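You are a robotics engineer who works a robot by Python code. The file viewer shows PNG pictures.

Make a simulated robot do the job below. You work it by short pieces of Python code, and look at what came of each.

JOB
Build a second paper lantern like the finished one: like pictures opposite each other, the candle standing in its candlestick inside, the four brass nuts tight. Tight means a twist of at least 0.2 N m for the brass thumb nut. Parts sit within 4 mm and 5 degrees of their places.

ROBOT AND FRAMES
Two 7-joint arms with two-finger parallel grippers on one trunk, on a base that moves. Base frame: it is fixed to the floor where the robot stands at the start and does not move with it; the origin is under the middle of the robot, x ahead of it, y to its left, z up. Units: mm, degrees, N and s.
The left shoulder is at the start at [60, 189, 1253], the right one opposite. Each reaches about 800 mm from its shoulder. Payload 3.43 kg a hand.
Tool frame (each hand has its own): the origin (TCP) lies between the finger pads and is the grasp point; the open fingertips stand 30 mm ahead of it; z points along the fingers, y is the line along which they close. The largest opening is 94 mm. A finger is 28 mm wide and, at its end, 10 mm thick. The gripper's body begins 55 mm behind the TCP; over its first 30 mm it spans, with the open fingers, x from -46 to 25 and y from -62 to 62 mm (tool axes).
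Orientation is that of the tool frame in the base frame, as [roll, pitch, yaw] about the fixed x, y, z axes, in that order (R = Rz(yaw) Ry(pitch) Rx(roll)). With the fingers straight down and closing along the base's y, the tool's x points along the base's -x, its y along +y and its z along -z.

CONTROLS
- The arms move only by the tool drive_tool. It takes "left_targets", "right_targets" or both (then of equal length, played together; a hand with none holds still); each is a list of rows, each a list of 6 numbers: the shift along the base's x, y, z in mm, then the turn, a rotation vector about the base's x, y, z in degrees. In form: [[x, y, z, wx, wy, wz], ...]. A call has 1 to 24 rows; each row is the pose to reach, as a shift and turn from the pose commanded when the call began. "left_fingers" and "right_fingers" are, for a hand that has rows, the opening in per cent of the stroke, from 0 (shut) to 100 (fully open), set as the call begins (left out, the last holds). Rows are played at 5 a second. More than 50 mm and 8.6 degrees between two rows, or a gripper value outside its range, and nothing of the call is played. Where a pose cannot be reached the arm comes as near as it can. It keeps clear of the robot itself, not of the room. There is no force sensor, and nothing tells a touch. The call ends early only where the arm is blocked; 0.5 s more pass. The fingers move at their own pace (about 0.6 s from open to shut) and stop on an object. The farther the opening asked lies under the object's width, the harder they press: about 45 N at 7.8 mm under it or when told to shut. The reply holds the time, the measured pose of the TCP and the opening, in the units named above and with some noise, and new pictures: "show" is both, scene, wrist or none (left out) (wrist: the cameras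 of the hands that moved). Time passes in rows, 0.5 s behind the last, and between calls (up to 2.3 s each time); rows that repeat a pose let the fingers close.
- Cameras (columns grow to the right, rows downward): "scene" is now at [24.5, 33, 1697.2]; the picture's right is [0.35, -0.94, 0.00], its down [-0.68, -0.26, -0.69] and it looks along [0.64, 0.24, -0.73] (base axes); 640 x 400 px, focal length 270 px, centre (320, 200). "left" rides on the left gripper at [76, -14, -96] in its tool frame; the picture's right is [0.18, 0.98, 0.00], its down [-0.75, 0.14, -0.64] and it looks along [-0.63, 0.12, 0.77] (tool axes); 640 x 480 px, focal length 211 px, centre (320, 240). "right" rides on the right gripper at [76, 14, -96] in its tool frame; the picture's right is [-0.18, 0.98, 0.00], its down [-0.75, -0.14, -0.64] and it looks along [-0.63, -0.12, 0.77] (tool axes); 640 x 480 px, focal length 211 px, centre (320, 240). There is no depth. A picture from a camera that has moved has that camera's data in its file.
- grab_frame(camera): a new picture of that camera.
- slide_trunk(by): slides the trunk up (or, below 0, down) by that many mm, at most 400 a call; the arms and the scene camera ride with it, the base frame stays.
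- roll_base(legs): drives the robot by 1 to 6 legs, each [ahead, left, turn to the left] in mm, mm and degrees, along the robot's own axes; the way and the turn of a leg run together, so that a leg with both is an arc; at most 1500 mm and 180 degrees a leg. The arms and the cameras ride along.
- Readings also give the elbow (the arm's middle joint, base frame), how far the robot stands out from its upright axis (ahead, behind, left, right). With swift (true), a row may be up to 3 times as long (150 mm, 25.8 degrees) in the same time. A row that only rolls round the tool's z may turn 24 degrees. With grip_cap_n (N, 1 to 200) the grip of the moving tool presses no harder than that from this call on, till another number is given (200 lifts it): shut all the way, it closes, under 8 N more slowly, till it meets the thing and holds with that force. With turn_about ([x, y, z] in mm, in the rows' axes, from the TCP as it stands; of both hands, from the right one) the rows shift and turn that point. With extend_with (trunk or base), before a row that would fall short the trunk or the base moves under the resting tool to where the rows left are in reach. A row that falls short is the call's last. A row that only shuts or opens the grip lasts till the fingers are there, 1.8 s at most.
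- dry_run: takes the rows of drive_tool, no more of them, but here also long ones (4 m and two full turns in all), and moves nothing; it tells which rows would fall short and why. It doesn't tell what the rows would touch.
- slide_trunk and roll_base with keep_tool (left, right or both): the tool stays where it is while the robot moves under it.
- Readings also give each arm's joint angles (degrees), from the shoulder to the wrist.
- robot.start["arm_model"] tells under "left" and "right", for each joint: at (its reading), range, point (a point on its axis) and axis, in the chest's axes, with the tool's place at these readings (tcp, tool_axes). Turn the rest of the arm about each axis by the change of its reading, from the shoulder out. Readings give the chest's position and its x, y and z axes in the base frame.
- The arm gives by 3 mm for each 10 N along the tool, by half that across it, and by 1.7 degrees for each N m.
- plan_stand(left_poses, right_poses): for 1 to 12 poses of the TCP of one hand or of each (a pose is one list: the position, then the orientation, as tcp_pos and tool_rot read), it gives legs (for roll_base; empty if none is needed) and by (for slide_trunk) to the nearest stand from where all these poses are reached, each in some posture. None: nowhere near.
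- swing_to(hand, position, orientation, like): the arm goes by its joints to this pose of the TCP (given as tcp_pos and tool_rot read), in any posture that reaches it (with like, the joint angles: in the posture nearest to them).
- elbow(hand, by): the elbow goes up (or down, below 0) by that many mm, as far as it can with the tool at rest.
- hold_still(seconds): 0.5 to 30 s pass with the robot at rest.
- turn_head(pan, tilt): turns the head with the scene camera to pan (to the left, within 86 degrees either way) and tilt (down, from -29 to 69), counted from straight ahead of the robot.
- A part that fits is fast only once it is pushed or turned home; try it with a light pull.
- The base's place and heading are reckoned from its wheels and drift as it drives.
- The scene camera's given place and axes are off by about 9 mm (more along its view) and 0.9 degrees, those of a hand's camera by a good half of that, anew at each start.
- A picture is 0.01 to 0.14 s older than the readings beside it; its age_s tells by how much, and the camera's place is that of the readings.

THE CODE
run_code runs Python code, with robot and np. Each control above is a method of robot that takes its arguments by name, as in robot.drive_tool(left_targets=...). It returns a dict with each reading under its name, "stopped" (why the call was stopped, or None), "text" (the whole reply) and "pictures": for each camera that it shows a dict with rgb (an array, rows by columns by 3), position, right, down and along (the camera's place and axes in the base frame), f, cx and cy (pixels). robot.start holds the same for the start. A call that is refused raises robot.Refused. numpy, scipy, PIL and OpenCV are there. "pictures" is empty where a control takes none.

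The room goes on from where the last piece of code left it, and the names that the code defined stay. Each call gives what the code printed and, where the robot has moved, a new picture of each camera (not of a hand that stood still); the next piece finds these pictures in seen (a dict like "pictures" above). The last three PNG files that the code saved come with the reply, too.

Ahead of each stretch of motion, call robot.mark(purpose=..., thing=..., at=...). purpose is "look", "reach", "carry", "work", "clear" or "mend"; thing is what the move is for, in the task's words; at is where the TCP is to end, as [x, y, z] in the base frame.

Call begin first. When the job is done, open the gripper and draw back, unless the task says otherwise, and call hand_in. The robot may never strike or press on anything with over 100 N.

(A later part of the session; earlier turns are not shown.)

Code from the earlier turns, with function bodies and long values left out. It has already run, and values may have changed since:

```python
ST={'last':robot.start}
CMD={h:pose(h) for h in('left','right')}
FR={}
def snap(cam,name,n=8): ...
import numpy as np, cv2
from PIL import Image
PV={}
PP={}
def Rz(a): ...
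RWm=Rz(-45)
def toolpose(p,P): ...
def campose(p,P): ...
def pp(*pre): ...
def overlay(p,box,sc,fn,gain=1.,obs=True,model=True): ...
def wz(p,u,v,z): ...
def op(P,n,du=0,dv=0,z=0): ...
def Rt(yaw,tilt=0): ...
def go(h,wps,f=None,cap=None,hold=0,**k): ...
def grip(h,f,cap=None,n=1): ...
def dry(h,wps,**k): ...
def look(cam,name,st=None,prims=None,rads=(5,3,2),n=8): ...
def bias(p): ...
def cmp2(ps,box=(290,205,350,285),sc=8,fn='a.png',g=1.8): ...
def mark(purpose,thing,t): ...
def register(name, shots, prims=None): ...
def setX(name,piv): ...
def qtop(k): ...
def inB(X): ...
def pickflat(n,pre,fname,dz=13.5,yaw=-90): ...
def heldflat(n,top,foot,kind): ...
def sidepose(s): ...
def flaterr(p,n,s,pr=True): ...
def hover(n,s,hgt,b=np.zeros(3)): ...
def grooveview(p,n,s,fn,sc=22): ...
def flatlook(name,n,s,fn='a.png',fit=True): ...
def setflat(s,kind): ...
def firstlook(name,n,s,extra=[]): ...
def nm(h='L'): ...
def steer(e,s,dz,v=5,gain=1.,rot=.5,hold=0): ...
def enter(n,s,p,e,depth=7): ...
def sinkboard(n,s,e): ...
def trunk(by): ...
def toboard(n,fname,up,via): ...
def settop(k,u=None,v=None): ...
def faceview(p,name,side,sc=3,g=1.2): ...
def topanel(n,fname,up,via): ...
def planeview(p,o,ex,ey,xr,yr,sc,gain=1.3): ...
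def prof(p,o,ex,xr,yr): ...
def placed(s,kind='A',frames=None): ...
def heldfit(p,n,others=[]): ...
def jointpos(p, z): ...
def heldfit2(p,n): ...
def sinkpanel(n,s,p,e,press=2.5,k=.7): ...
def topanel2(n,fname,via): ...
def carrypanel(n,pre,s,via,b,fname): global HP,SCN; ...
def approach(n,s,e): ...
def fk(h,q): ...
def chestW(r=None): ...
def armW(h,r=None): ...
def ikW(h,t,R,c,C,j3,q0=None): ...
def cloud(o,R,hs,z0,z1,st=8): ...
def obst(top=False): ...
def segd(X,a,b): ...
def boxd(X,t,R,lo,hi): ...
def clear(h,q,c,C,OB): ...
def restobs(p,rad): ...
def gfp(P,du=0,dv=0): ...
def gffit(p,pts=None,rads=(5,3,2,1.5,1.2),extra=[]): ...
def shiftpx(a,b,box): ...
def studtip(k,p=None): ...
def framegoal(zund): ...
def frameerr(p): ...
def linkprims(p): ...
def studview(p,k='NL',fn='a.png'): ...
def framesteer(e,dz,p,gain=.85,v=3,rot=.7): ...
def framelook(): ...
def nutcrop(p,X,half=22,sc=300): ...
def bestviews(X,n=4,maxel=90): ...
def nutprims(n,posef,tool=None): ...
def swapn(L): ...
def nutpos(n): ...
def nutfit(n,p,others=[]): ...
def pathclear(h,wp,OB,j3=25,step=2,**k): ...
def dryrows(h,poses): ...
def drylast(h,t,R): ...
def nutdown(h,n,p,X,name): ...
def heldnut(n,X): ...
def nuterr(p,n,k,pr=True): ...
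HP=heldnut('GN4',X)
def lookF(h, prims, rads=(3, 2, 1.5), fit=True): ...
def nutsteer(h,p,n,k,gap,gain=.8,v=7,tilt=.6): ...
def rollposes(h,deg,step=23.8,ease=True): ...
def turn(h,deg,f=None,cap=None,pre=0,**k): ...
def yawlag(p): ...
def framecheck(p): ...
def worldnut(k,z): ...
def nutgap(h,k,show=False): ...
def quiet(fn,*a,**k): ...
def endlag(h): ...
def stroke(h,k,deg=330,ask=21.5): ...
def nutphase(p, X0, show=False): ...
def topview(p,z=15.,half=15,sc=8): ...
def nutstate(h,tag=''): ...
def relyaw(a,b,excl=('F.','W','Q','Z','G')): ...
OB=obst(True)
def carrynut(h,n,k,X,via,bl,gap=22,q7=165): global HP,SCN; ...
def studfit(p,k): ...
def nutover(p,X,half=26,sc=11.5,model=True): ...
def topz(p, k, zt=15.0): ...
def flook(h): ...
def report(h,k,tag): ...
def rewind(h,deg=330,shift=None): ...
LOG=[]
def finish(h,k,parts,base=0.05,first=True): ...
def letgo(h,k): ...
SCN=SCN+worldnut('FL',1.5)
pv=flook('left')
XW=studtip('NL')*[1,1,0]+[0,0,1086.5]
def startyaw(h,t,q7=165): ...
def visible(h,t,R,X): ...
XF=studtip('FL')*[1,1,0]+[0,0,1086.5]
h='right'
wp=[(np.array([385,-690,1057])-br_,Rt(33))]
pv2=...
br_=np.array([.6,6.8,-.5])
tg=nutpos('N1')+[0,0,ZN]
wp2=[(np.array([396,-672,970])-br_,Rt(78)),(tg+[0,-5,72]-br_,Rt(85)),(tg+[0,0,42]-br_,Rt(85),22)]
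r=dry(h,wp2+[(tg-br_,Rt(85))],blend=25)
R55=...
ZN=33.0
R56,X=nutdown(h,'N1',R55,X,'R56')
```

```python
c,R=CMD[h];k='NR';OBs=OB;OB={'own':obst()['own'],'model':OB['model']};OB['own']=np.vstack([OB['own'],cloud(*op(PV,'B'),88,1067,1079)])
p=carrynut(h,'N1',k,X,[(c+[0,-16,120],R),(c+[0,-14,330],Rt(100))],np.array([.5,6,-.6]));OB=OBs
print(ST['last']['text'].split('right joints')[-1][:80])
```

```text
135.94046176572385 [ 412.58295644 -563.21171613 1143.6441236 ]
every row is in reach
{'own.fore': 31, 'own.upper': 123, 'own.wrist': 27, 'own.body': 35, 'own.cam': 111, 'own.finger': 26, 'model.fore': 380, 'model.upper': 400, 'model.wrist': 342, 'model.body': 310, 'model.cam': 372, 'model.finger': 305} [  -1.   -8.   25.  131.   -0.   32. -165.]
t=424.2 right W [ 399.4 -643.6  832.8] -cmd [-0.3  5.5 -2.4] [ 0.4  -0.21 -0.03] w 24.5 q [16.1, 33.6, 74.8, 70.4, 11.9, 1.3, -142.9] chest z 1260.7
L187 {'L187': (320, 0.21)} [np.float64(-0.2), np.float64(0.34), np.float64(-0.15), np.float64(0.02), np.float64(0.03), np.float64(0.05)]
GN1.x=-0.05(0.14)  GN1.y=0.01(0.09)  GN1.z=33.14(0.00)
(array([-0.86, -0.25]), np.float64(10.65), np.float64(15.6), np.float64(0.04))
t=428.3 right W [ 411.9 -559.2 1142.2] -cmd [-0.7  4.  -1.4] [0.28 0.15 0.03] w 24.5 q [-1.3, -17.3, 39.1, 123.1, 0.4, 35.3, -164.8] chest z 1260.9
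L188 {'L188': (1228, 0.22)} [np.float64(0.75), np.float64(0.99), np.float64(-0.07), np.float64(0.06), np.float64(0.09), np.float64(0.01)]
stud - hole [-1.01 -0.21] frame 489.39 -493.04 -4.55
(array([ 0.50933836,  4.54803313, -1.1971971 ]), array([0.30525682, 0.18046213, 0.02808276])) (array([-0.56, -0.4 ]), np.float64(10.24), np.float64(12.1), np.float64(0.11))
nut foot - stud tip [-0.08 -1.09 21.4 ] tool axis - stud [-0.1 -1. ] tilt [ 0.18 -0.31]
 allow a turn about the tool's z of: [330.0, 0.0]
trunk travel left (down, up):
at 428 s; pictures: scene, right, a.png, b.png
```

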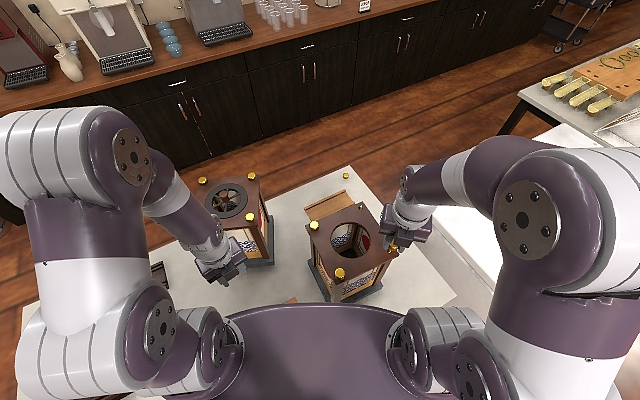

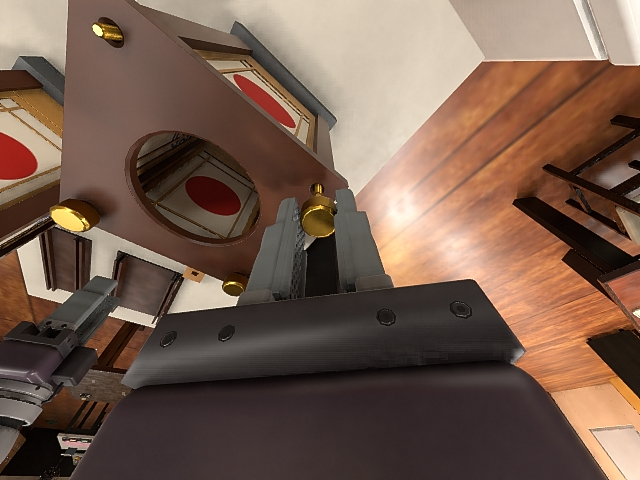

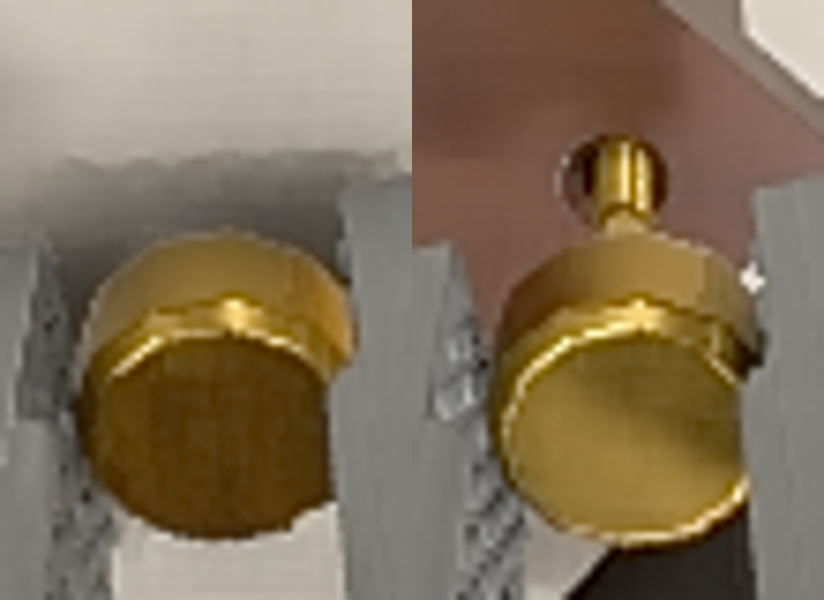

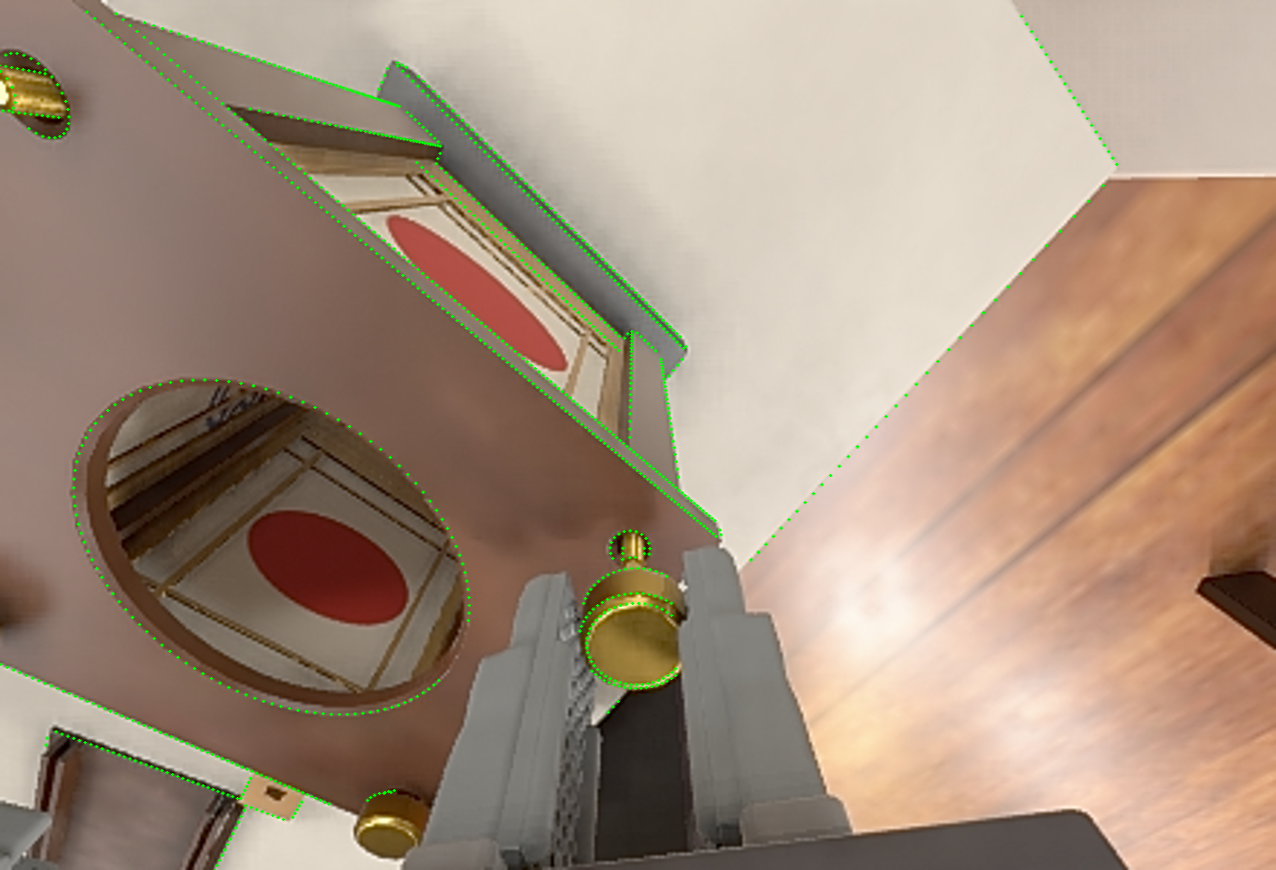

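```python
g='GN1'
def setnut(h,p,g,k):
    nutsteer(h,p,g,k,2.2)
    p=lookF(h,SCN+HP);print(bias(p));f,a=nuterr(p,g,k);b0=bias(p)[0]
    if np.hypot(*f[:2])>1.0:
        nutsteer(h,p,g,k,max(f[2]-1,1.),gain=.6,v=2,tilt=0);p=lookF(h,SCN+HP);f,a=nuterr(p,g,k);b0=bias(p)[0]
    assert np.hypot(*f[:2])<1.1
    nutsteer(h,p,g,k,-5.6,gain=.7,v=2,tilt=0)
    p1=lookF(h,SCN+HP);print('lag',bias(p1)[0]-b0);f,a=nuterr(p1,g,k);print(nutphase(p1,[0,0,PV[g+'.z']-16.8]));cmp2([p,p1],(290,165,345,245),7.5,'a.png',1.5);return p1,b0,f
p1,b0,f=setnut(h,p,g,k)
```

```text
t=429.6 right W [ 414.  -557.4 1124.4] -cmd [ 1.4  4.9 -0. ] [ 0.26 -0.24  0.03] w 24.5 q [-1.9, -15.1, 41.4, 123.5, 0.3, 30.0, -164.2] chest z 1265.5
L189 {'L189': (1143, 0.23)} [np.float64(0.01), np.float64(-0.0), np.float64(0.03), np.float64(-0.01), np.float64(0.09), np.float64(-0.02)]
(array([1.69015869, 5.05052585, 0.19857342]), array([ 0.22212272, -0.10084282,  0.04604628]))
nut foot - stud tip [1.33 0.22 3.59] tool axis - stud [1.39 0.19] tilt [-0.21 -0.04]
t=430.0 right W [ 413.5 -558.3 1122.4] -cmd [ 1.7  4.1 -1. ] [ 0.33 -0.31  0.03] w 24.5 q [-1.6, -15.1, 41.5, 123.6, 0.4, 29.8, -164.6] chest z 1265.5
L190 {'L190': (1125, 0.22)} [np.float64(0.3), np.float64(-0.18), np.float64(0.85), np.float64(0.01), np.float64(0.05), np.float64(-0.04)]
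nut foot - stud tip [ 0.39 -0.36  2.81] tool axis - stud [ 0.44 -0.39] tilt [-0.26 -0.06]
t=431.2 right W [ 413.3 -558.  1116.4] -cmd [1.8 4.2 1.4] [ 0.26 -0.24  0.03] w 24.5 q [-1.7, -13.4, 42.2, 123.7, 0.3, 27.2, -164.3] chest z 1268.1
L191 {'L191': (1082, 0.21)} [np.float64(0.5), np.float64(-0.12), np.float64(0.93), np.float64(0.04), np.float64(0.08), np.float64(-0.06)]
lag [0.39248918 0.05365685 2.19009894]
nut foot - stud tip [ 0.49 -0.09 -3.41] tool axis - stud [ 0.52 -0.12] tilt [-0.24  0.01]
(array([ 0.05, -0.22]), np.float64(10.09), np.float64(9.9), np.float64(0.09))
at 431 s; pictures: scene, right, a.png
```

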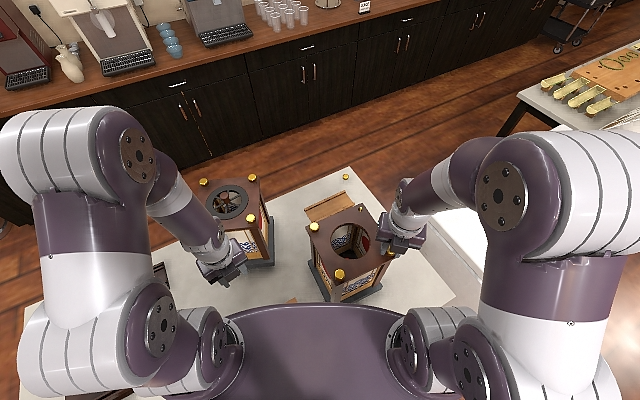

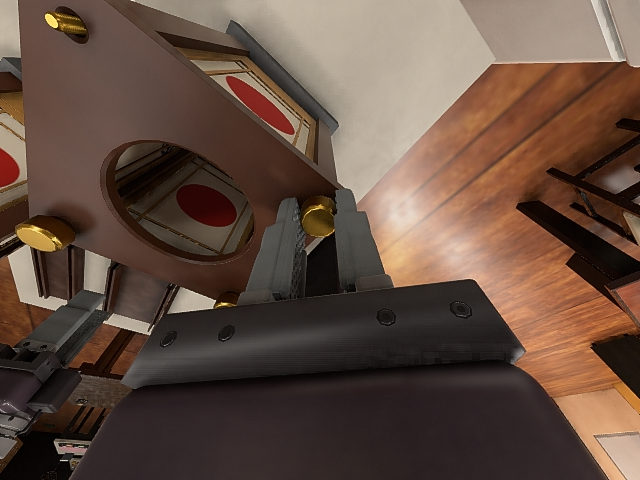

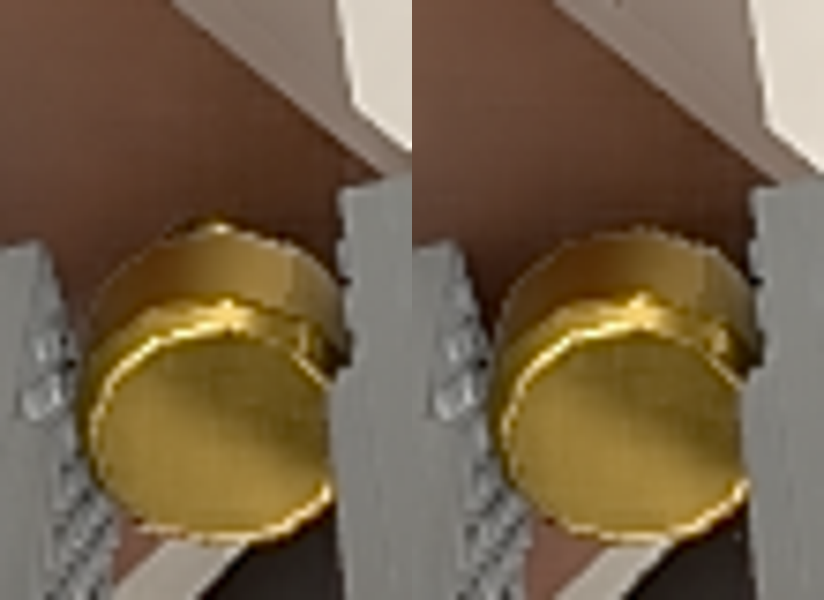

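```python
def rundown(h,k,b0,n=4,deg=330):
    global SCN,LOG
    SCN=[x for x in SCN if x!='Q'+k+'.stud'];LOG=[]
    r=dryrows(h,rollposes(h,deg));assert r['text'].startswith('every')
    mark('work','brass thumb nut',studtip(k)*[1,1,0]+[0,0,1111.8]);LOG.append(report(h,k,'start'))
    quiet(turn,h,deg);LOG.append(report(h,k,'end 1'))
    rewind(h,deg,np.array([0,0,1111.8-CMD[h][0][2]-b0[2]]));LOG.append(report(h,k,'open'))
    for i in range(2,n+1):
        if np.hypot(*LOG[-1][2][:2])>2.2 or toolpose(LOG[-1][0],PV)[0][2]<1109.8: print('check');break
        quiet(turn,h,deg,f=19,pre=1);LOG.append(report(h,k,f'end {i}'))
        if yawlag(LOG[-1][0])-yawlag(LOG[1][0])>.42: print('resists');break
        rewind(h,deg);LOG.append(report(h,k,'open'))
rundown(h,k,b0)
```

```text
right hand would fall short: row 9, 10, 11, 12, 13, 14, 15 (row 9: joint 4, 7 at its end (1 is at the shoulder); short by 2.0 mm and 146.0 degrees; another posture of the arm reaches the last pose; with extend_with the robot looks for a place from which the ro
Traceback (most recent call last):
  File "code169", line 13, in <module>
    rundown(h,k,b0)
    ~~~~~~~^^^^^^^^
  File "code169", line 4, in rundown
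    r=dryrows(h,rollposes(h,deg));assert r['text'].startswith('every')
                                         ~~~~~~~~~~~~~~~~~~~~^^^^^^^^^
AssertionError
at 431 s; pictures: scene
```

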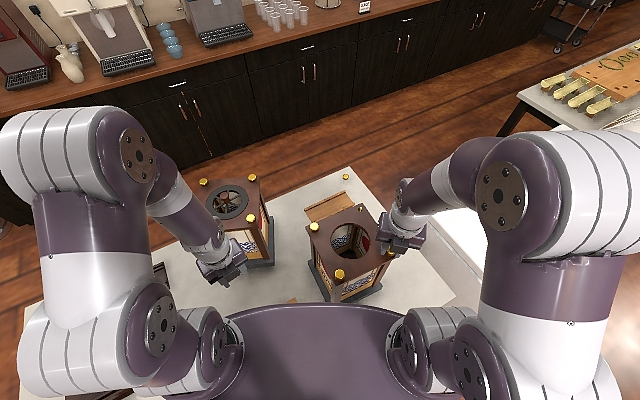

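```python
def dryroll(h,deg):
    z=RWm.T@CMD[h][1][:,2];r=robot.dry_run(**{h+'_targets':[[0,0,0]+[float(x) for x in z*a] for a in np.linspace(0,deg,16)[1:]]});print(r['text'][:250]);return r
def rundown(h,k,b0,n=4,deg=330):
    global SCN,LOG
    SCN=[x for x in SCN if x!='Q'+k+'.stud'];LOG=[]
    r=dryroll(h,deg);assert r['text'].startswith('every')
    mark('work','brass thumb nut',studtip(k)*[1,1,0]+[0,0,1111.8]);LOG.append(report(h,k,'start'))
    quiet(turn,h,deg);LOG.append(report(h,k,'end 1'))
    rewind(h,deg,np.array([0,0,1111.8-CMD[h][0][2]-b0[2]]));LOG.append(report(h,k,'open'))
    for i in range(2,n+1):
        if np.hypot(*LOG[-1][2][:2])>2.2 or toolpose(LOG[-1][0],PV)[0][2]<1109.8: print('check');break
        quiet(turn,h,deg,f=19,pre=1);LOG.append(report(h,k,f'end {i}'))
        if yawlag(LOG[-1][0])-yawlag(LOG[1][0])>.42: print('resists');break
        rewind(h,deg);LOG.append(report(h,k,'open'))
rundown(h,k,b0)
```

```text
every row is in reach
start   t=431.2 w=24.5 lag  0.04 top 22.85 corner  5.9 axis [ 0.28 -0.58] tcp z 1117.6 F 489.2 -492.9 -4.54 q7 -164.3
end 1   t=434.6 w=24.5 lag  0.45 top 23.20 corner  5.6 axis [ 0.76 -0.21] tcp z 1116.6 F 488.8 -492.8 -4.58 q7 164.8
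open    t=438.6 w=32.0 lag  0.32 top 21.61 corner  0.5 axis [ 0.93 -0.86] tcp z 1111.1 F 489.3 -493.0 -4.49 q7 -165.0
end 2   t=443.0 w=25.2 lag  0.04 top 22.43 corner  2.3 axis [ 1.71 -0.09] tcp z 1110.4 F 489.1 -492.7 -4.46 q7 165.3
Traceback (most recent call last):
  File "code170", line 15, in <module>
    rundown(h,k,b0)
    ~~~~~~~^^^^^^^^
  File "code170", line 13, in rundown
    if yawlag(LOG[-1][0])-yawlag(LOG[1][0])>.42: print('resists');break
                                 ~~~~~~^^^
KeyError: 0
at 443 s; pictures: scene, right
```

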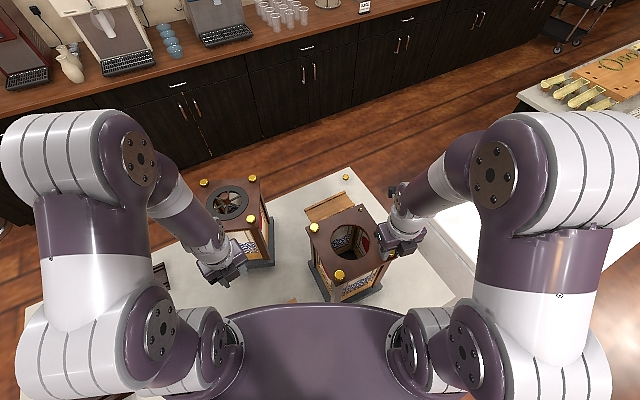

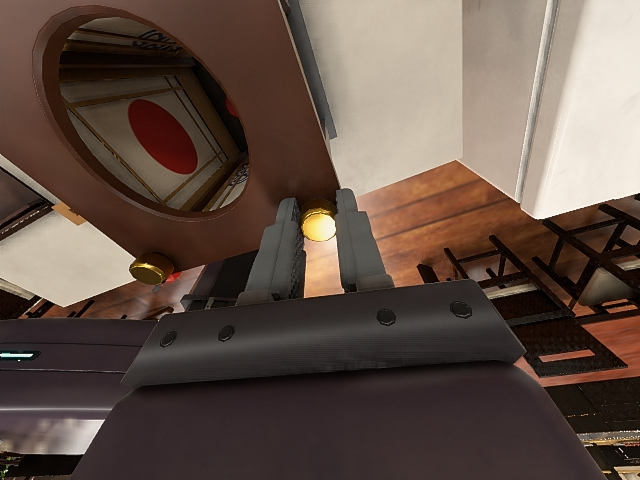

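```python
NL_=[]
def more(h,k,i0,i1,base,deg=330):
    for i in range(i0,i1+1):
        p,z,X=NL_[-1]
        if np.hypot(*X[:2])>2.4 or toolpose(p,PV)[0][2]<1109.8: print('check');return False
        quiet(turn,h,deg,f=19,pre=1);NL_.append(report(h,k,f'end {i}'))
        if yawlag(NL_[-1][0])-base>.42: print('resists');return False
        rewind(h,deg);NL_.append(report(h,k,'open'))
    return True
def finish(h,k,parts,base=0.05,first=True):
    for i,d in enumerate(parts):
        quiet(turn,h,d,**(dict(f=0,pre=1) if (i==0 and first) else {}));NL_.append(report(h,k,f'+{d}'))
        if yawlag(NL_[-1][0])-base>.36: return True
    return False
def letgo(h,k):
    pc=NL_[-1][0];c,R=CMD[h];mark('clear','brass thumb nut',c+[0,0,45]);quiet(grip,h,40,n=2);NL_.append(report(h,k,'let go'));pd=NL_[-1][0]
    relyaw(pc,pd);pc['skip']=pd['skip']=();return pd
rewind(h);NL_.append(report(h,k,'open'))
ok=more(h,k,3,4,.2)
if ok: print(finish(h,k,[200,130],base=.2))
```

```text
open    t=447.5 w=32.1 lag  0.15 top 20.32 corner  2.6 axis [ 2.04 -0.98] tcp z 1111.5 F 489.4 -492.9 -4.51 q7 -165.0
end 3   t=451.4 w=24.4 lag -0.16 top 20.77 corner  0.8 axis [2.37 0.8 ] tcp z 1110.7 F 489.2 -493.0 -4.45 q7 166.2
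open    t=455.3 w=31.3 lag  0.10 top 20.33 corner 29.4 axis [ 1.78 -0.98] tcp z 1112.0 F 489.2 -493.2 -4.53 q7 -164.5
end 4   t=459.2 w=24.5 lag  0.08 top 19.86 corner  5.9 axis [1.95 0.85] tcp z 1111.1 F 489.4 -493.0 -4.47 q7 166.2
open    t=463.2 w=31.6 lag  0.20 top 19.48 corner  2.7 axis [ 1.62 -1.55] tcp z 1111.2 F 489.3 -493.0 -4.50 q7 -164.8
+200    t=466.0 w=25.2 lag  0.63 top 16.85 corner 23.1 axis [-2.31  0.08] tcp z 1110.8 F 488.8 -493.3 -4.43 q7 37.2
True
at 466 s; pictures: scene, right
```

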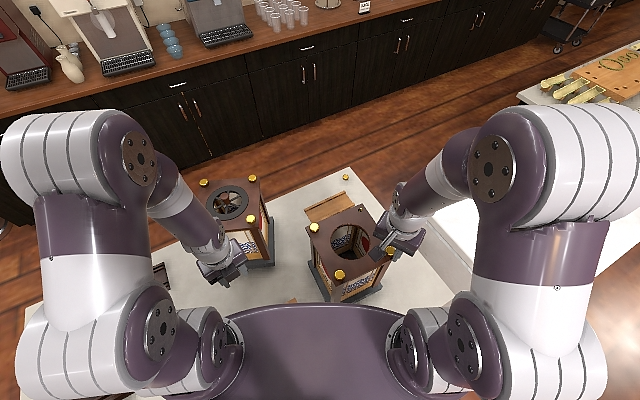

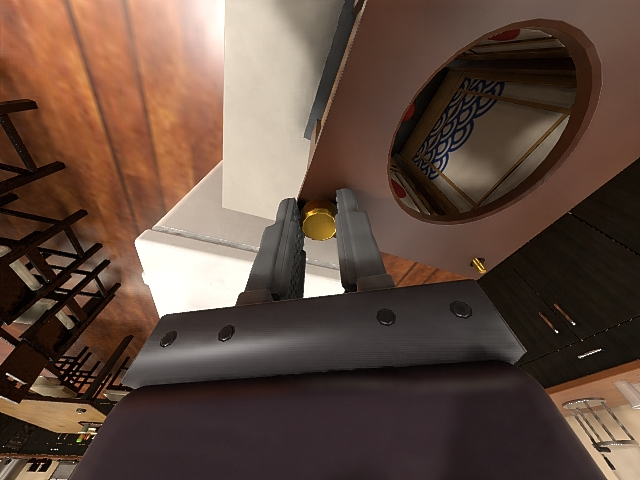

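```python
quiet(turn,h,45,step=15.1,ease=False);NL_.append(report(h,k,'+45'))
if yawlag(NL_[-1][0])>.5:
    pdNR=letgo(h,k)
pv3=flook('left');XN=studtip('NR')*[1,1,0]+[0,0,1086.5]
Image.fromarray(np.hstack([topview(x[0]) for x in NL_[-4:]])).save('a.png')
```

```text
+45     t=466.9 w=25.1 lag  0.50 top 19.18 corner 24.8 axis [-0.84  0.99] tcp z 1111.3 F 488.7 -493.2 -4.59 q7 82.1
let go  t=467.6 w=40.2 lag -0.15 top 19.41 corner 26.7 axis [-0.01  2.68] tcp z 1111.8 F 488.9 -493.4 -4.46 q7 82.5
turn [-0.098  0.22  -0.774] shift [-0.84 -0.05 -0.19]
at 468 s; pictures: scene, right, a.png
```

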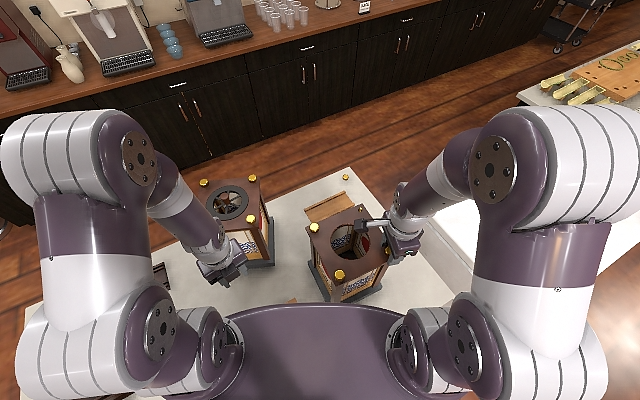

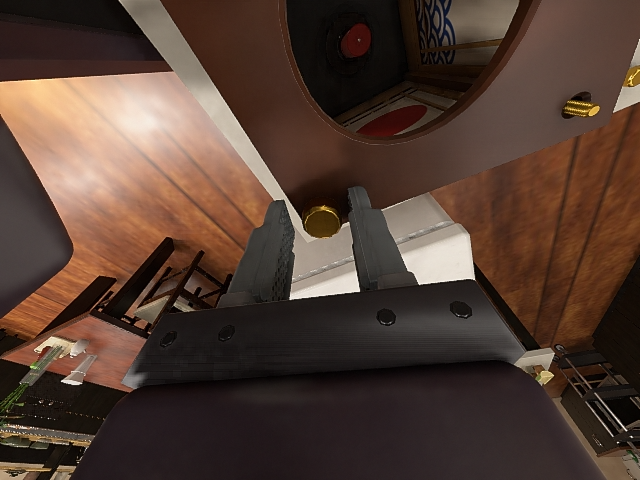

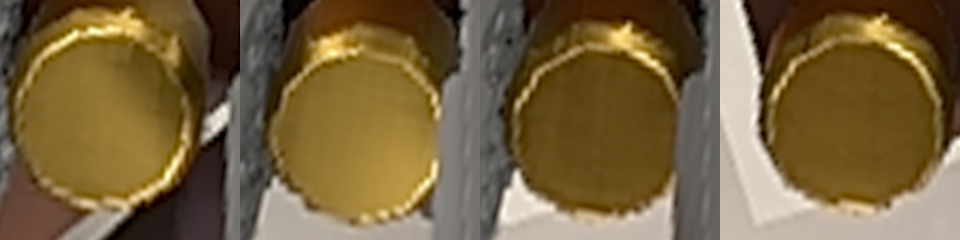

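```python
SCN=SCN+worldnut('NR',.85)
def gridview(p,z,u0,u1,v0,v1,sc=1.3,gain=1.8):
    im=planeview(p,np.array([0,0,z*1.]),np.array([0,-1.,0]),np.array([1.,0,0]),(-v1,-v0),(u0,u1),sc,gain=gain).copy()
    for u in range(int(np.ceil(u0/100)*100),u1,100): cv2.line(im,(0,int((u1-u)*sc)),(im.shape[1],int((u1-u)*sc)),(0,255,0),1);cv2.putText(im,str(u),(2,int((u1-u)*sc)-3),0,.45,(0,255,0))
    for v in range(int(np.ceil(v0/100)*100),v1,100): cv2.line(im,(int((v1-v)*sc),0),(int((v1-v)*sc),im.shape[0]),(0,255,0),1);cv2.putText(im,str(v),(int((v1-v)*sc)+2,12),0,.45,(0,255,0))
    return im
print([ (n,FR[n]['stand'],campose(FR[n],PV)[0].round()) for n in('L134','L149','R115','R36',pv2['name'],pdNR['name'])])
_=overlay(FR['L149'],(0,0,640,330),2,'a.png',1.6,model=False)
Image.fromarray(gridview(FR['L149'],270,-150,450,-1000,-200)).save('b.png')
pq=NL_[-1][0];_=overlay(FR['R55'],(320,0,640,480),2,'c.png',1.8,model=False)
```

```text
[('L134', 's3', array([ 161., -774., 1424.])), ('L149', 's3', array([ 160., -774., 1259.])), ('R115', 's2', array([ 161., -707., 1424.])), ('R36', 's2', array([ 160., -710., 1270.])), ('L186', 's3', array([ 312., -718., 1149.])), ('L203', 's3', array([ 451., -490., 1203.]))]
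at 468 s; pictures: a.png, b.png, c.png
```

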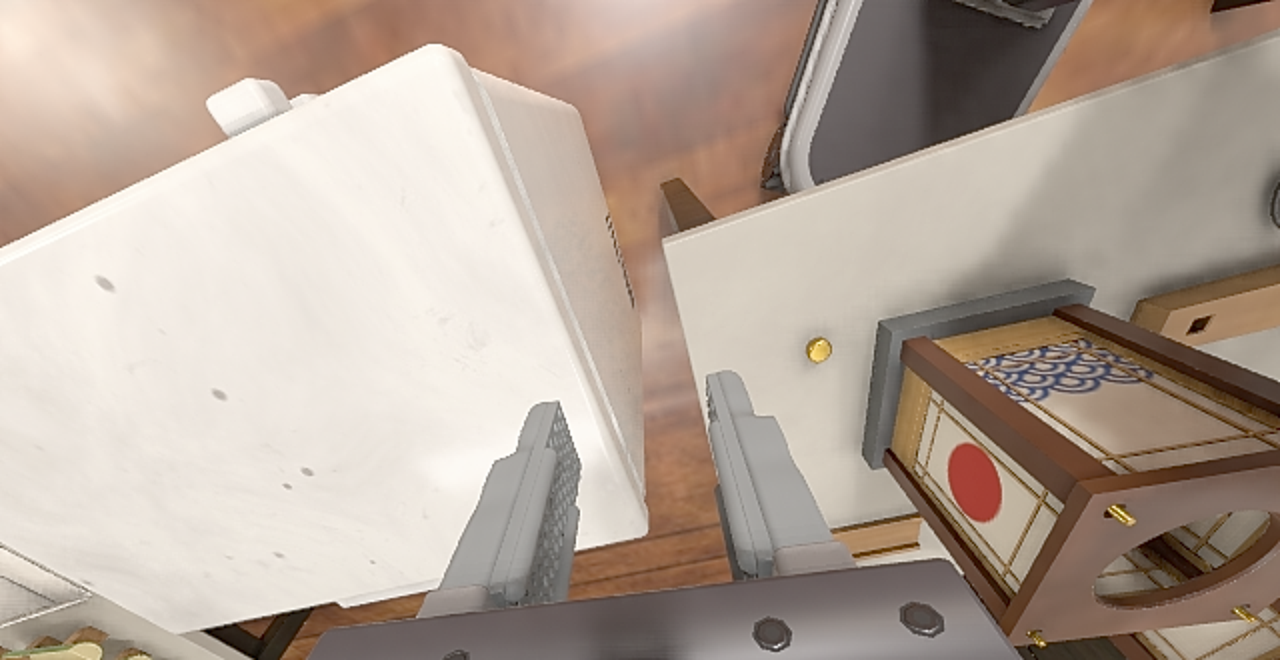

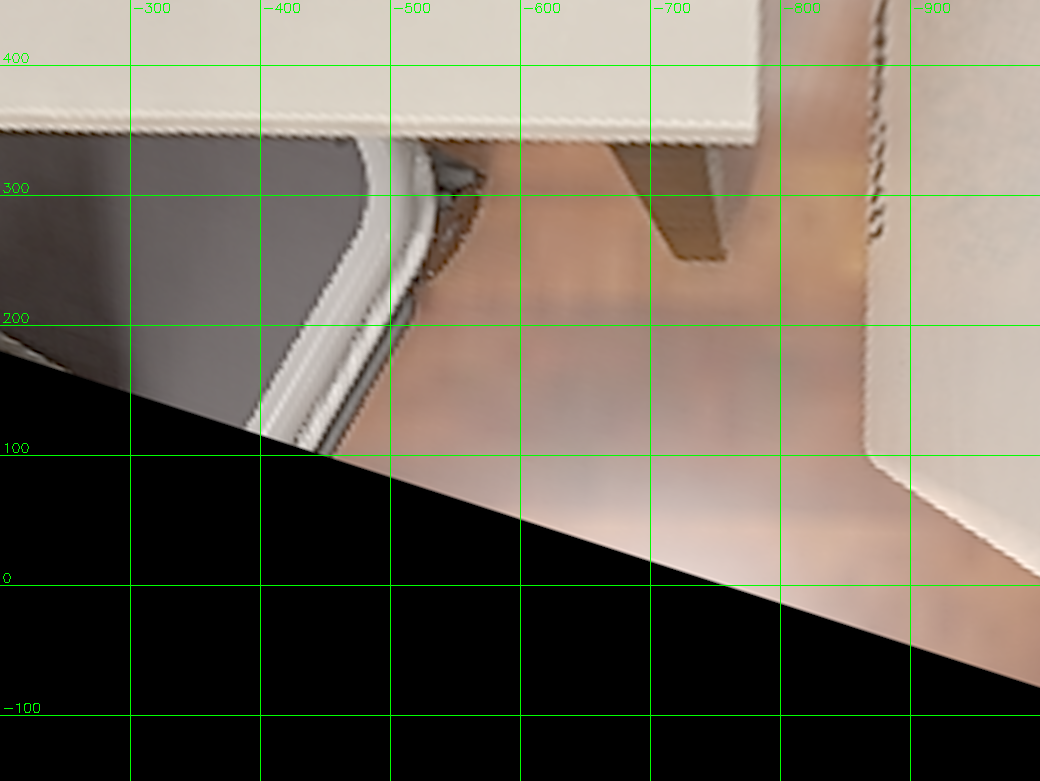

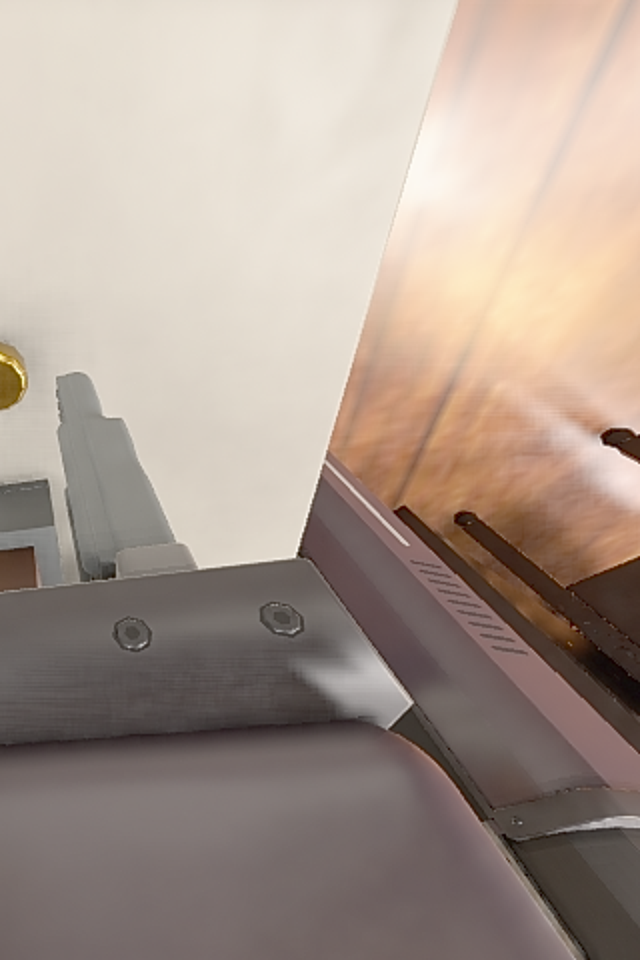

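```python
ims=[]
for n in('L113','L188',NL_[-3][0]['name']):
    im=gridview(FR[n],0,-800,500,-1100,100,sc=.52,gain=1.5)
    for (u,v,a),col in(((254,-252,-29.7),(255,255,0)),((162,-388,14),(255,0,0))):
        P=np.array([np.r_[u,v]+(Rz(a)@[x,y,0])[:2] for x,y in((270,279),(270,-279),(-264,-279),(-264,279))]);cv2.polylines(im,[np.stack([(100-P[:,1])*.52,(500-P[:,0])*.52],1).astype(np.int32)],True,col,1)
    ims.append(im)
Image.fromarray(np.hstack(ims[:2])).save('a.png');Image.fromarray(ims[2]).save('b.png')
for z in(0,150,300): print(z,wz(FR['L149'],661/2,182/2,z),wz(FR['L149'],681/2,178/2,z),wz(FR['L149'],714/2,218/2,z))
print(wz(FR['R115'],634/2,186/2,0),wz(FR['R115'],652/2,182/2,0),wz(FR['R115'],657/2,213/2,0))
```

```text
0 [ 270.3 -750.1    0. ] [ 277.6 -701.6    0. ] [ 384.8 -641.9    0. ]
150 [ 257.2 -752.9  150. ] [ 263.7 -710.2  150. ] [ 358.1 -657.7  150. ]
300 [ 244.1 -755.8  300. ] [ 249.7 -718.8  300. ] [ 331.3 -673.4  300. ]
[ 271.9 -754.8    0. ] [ 278.5 -704.5    0. ] [ 352.9 -711.8    0. ]
at 468 s; pictures: a.png, b.png
```

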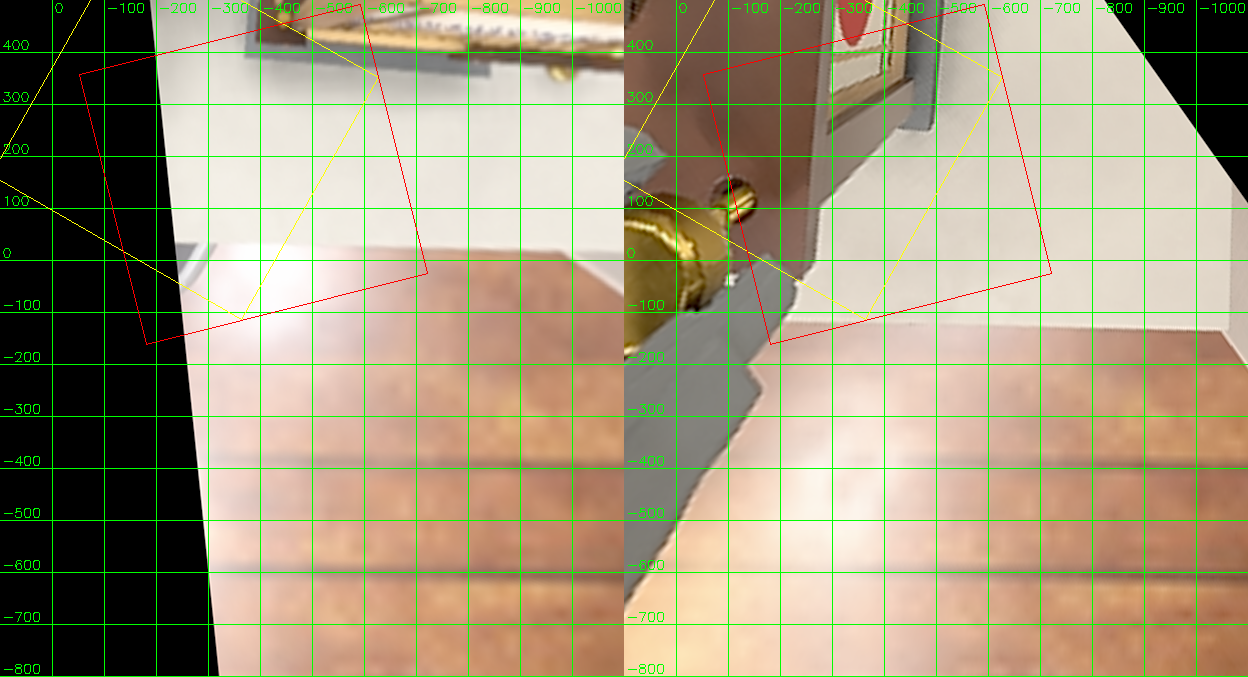

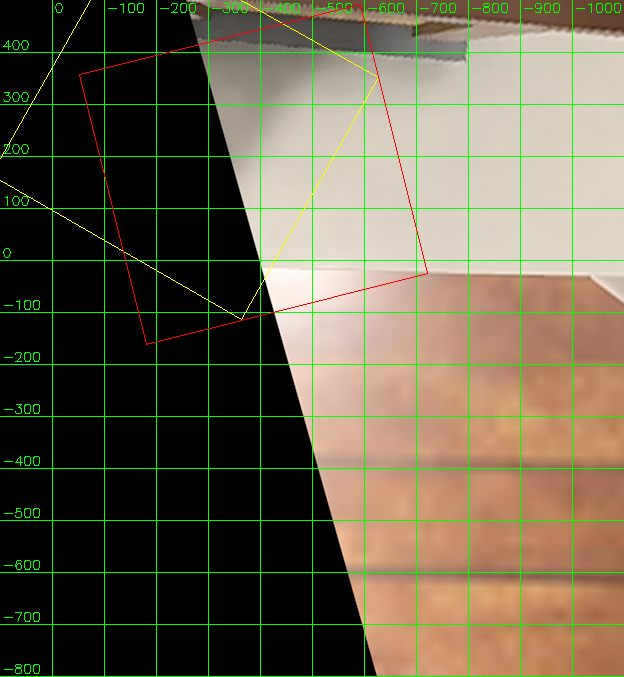

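```python
import inspect
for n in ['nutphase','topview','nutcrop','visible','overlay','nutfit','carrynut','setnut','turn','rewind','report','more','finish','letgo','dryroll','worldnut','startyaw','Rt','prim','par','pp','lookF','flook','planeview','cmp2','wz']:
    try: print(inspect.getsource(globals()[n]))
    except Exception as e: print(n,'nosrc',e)
pp('V.','N2','F.','M.')
```

```text
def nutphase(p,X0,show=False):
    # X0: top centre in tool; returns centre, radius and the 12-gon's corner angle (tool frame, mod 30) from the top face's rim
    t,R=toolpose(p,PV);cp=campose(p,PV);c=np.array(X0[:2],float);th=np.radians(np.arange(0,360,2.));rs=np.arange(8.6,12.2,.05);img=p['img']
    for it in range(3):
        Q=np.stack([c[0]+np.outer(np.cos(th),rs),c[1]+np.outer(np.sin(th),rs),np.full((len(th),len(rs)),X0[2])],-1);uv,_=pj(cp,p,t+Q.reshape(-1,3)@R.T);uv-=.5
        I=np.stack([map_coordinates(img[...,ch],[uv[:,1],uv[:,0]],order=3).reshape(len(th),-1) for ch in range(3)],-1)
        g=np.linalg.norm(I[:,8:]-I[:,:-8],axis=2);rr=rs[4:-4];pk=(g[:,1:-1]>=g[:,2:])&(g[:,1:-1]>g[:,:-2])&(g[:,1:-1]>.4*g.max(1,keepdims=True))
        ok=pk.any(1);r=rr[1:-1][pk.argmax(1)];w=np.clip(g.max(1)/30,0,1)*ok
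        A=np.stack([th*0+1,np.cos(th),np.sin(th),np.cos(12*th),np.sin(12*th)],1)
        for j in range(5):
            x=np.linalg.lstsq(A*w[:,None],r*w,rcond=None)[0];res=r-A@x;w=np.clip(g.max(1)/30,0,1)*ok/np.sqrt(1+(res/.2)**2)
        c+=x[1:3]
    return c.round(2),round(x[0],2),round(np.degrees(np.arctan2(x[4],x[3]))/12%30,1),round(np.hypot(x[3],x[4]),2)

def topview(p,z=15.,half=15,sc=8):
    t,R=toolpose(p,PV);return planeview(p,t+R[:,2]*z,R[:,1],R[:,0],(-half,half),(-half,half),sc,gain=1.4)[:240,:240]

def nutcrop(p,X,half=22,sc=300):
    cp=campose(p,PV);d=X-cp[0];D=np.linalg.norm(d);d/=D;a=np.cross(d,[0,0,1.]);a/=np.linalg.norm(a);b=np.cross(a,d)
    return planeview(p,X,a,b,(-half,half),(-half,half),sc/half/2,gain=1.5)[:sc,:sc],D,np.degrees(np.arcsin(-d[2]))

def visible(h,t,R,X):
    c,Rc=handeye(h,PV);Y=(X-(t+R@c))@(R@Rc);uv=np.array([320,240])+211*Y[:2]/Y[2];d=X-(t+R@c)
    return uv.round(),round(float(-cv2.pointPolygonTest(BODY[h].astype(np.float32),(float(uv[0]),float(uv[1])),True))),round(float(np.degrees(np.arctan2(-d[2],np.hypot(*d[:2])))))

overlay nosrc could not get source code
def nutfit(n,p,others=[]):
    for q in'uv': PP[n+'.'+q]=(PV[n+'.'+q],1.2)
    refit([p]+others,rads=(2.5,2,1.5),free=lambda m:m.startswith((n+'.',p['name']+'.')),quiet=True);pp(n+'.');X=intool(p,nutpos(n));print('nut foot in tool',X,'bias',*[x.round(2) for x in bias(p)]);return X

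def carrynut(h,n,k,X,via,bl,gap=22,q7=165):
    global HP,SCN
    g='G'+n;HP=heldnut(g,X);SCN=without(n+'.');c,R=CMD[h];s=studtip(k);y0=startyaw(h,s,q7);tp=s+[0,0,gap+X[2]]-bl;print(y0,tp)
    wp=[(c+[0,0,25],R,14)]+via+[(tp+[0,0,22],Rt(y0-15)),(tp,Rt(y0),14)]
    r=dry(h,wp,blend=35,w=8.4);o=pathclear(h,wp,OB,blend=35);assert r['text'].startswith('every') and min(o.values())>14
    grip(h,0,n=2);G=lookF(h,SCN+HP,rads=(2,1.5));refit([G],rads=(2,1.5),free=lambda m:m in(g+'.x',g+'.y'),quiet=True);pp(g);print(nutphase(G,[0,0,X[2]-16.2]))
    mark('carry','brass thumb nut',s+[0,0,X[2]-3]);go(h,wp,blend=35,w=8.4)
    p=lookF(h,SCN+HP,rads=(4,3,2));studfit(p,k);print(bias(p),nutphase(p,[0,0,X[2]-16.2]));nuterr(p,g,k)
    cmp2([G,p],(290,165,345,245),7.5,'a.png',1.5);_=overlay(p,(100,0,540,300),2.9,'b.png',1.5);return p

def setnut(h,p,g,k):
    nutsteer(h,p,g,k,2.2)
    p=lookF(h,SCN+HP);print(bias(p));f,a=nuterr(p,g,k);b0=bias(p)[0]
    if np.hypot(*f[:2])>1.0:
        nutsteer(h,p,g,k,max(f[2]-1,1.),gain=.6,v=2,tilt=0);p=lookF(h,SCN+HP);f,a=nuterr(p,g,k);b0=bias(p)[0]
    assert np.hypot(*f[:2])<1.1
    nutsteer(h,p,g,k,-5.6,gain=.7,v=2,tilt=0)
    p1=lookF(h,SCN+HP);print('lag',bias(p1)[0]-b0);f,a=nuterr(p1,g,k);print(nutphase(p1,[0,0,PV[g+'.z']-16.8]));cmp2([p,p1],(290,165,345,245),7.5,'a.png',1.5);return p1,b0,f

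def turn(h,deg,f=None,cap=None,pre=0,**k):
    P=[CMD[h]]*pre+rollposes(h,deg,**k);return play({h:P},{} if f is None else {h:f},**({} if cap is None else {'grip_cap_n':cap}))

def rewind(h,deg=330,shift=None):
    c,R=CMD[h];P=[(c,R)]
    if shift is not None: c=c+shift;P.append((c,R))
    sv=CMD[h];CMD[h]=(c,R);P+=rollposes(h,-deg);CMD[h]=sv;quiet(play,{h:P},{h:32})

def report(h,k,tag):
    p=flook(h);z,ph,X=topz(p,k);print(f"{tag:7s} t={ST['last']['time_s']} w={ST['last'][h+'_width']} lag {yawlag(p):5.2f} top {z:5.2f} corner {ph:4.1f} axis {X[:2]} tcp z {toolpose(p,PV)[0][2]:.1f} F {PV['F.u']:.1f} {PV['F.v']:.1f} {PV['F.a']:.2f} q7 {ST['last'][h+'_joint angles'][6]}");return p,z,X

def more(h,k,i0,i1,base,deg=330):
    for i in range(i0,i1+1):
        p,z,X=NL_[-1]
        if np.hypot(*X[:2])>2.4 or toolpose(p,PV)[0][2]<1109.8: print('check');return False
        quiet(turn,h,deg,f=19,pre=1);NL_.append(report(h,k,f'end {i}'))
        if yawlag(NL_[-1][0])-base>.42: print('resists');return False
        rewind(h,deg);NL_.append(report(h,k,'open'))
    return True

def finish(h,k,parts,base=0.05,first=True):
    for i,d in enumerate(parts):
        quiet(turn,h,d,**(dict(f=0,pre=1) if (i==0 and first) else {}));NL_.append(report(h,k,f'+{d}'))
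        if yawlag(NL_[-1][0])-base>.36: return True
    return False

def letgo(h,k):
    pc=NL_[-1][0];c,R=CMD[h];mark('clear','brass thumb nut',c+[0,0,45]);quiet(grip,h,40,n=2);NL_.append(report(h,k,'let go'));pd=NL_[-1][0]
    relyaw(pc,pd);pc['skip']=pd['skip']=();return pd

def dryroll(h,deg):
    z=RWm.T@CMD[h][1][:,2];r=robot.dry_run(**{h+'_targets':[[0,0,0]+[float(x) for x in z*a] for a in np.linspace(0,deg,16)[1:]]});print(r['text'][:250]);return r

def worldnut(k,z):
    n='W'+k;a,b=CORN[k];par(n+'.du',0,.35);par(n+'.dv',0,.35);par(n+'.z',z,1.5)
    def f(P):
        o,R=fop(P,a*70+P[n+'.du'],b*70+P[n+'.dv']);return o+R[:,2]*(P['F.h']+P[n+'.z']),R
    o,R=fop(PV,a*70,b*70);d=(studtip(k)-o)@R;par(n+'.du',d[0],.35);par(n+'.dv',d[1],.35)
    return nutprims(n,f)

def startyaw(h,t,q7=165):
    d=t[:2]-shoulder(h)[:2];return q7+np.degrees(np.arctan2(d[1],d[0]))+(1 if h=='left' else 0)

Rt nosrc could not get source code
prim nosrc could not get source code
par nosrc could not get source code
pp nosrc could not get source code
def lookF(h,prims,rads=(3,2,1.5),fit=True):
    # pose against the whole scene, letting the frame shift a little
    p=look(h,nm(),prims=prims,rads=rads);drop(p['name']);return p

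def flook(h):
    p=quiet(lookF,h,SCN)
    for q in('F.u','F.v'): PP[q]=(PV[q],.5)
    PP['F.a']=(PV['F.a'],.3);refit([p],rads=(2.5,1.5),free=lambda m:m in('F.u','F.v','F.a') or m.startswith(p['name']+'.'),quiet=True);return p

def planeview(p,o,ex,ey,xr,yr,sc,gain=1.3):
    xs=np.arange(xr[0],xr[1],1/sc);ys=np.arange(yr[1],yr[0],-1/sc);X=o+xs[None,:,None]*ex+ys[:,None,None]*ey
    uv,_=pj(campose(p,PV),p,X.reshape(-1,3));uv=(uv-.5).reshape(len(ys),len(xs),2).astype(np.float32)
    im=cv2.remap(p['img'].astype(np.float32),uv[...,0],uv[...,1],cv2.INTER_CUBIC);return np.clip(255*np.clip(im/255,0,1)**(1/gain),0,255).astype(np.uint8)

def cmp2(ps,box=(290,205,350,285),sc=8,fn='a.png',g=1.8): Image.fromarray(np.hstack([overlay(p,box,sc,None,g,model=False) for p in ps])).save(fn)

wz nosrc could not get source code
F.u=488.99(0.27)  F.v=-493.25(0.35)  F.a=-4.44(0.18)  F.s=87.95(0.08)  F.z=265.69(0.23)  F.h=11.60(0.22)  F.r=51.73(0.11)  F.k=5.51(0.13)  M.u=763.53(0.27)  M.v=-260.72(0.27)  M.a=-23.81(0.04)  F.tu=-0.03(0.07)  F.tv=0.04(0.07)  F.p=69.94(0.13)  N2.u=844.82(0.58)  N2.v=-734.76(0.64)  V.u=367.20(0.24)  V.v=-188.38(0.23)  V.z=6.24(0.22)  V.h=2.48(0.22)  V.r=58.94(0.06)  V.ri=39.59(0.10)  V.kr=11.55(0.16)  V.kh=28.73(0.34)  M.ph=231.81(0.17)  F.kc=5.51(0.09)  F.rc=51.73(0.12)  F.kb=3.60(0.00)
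at 468 s; pictures: none, as the robot has not moved
```

```python
pl=quiet(lookF,'left',SCN)
ims=[]
for k in('NL','NR','FL'):
    X=studtip(k)*[1,1,0]+[0,0,1086.5];im,D,el=nutcrop(pl,X);ims.append(im);print(k,D,el)
Image.fromarray(np.hstack(ims)).save('a.png')
ps=snap('scene','tmpS');Image.fromarray(ps['rgb']).resize((1280,800),Image.LANCZOS).save('b.png')
Image.fromarray(pl['rgb']).resize((1280,960),Image.LANCZOS).save('c.png')
print({k:v for k,v in ST['last'].items() if k not in('pictures','text','arm_model')})
```

```text
NL 336.1809429524694 11.180084672076022
NR 453.2703065913944 8.268177469677514
FL 274.757089393445 13.723675183221738
{'stopped': None, 'time_s': 467.6, 'left_tcp_pos': [544.3, 264.8, 1052.3], 'left_tool_rot': [-179.5, 0.1, 53.3], 'left_width': 40.6, 'left_joint angles': [5.8, -1.7, 44.2, 131.7, -3.1, 6.2, -145.0], 'left_elbow': [489.1, 240.0, 1524.6], 'right_tcp_pos': [685.4, -101.4, 1109.9], 'right_tool_rot': [-179.7, 0.4, 116.2], 'right_width': 40.2, 'right_joint angles': [-2.1, -5.2, 33.3, 129.7, -1.0, 22.2, 82.5], 'right_elbow': [558.0, -140.4, 1556.0], "right joints allow a turn about the tool's z of": [90.0, -250.0], 'trunk travel left (down, up)': [-844.0, 146.0], 'robot x, y, heading': [357.1, 1.0, 15.6], 'stands out': [338.0, 256.0, 293.0, 265.0], 'chest position': [361.9, -3.6, 1272.1], 'chest axes': [[0.9637, 0.267, -0.0007], [-0.267, 0.9637, -0.0001], [0.0007, 0.0003, 1.0]], 'head pan, tilt': [0.0, 55.9]}
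at 468 s; pictures: a.png, b.png, c.png
```

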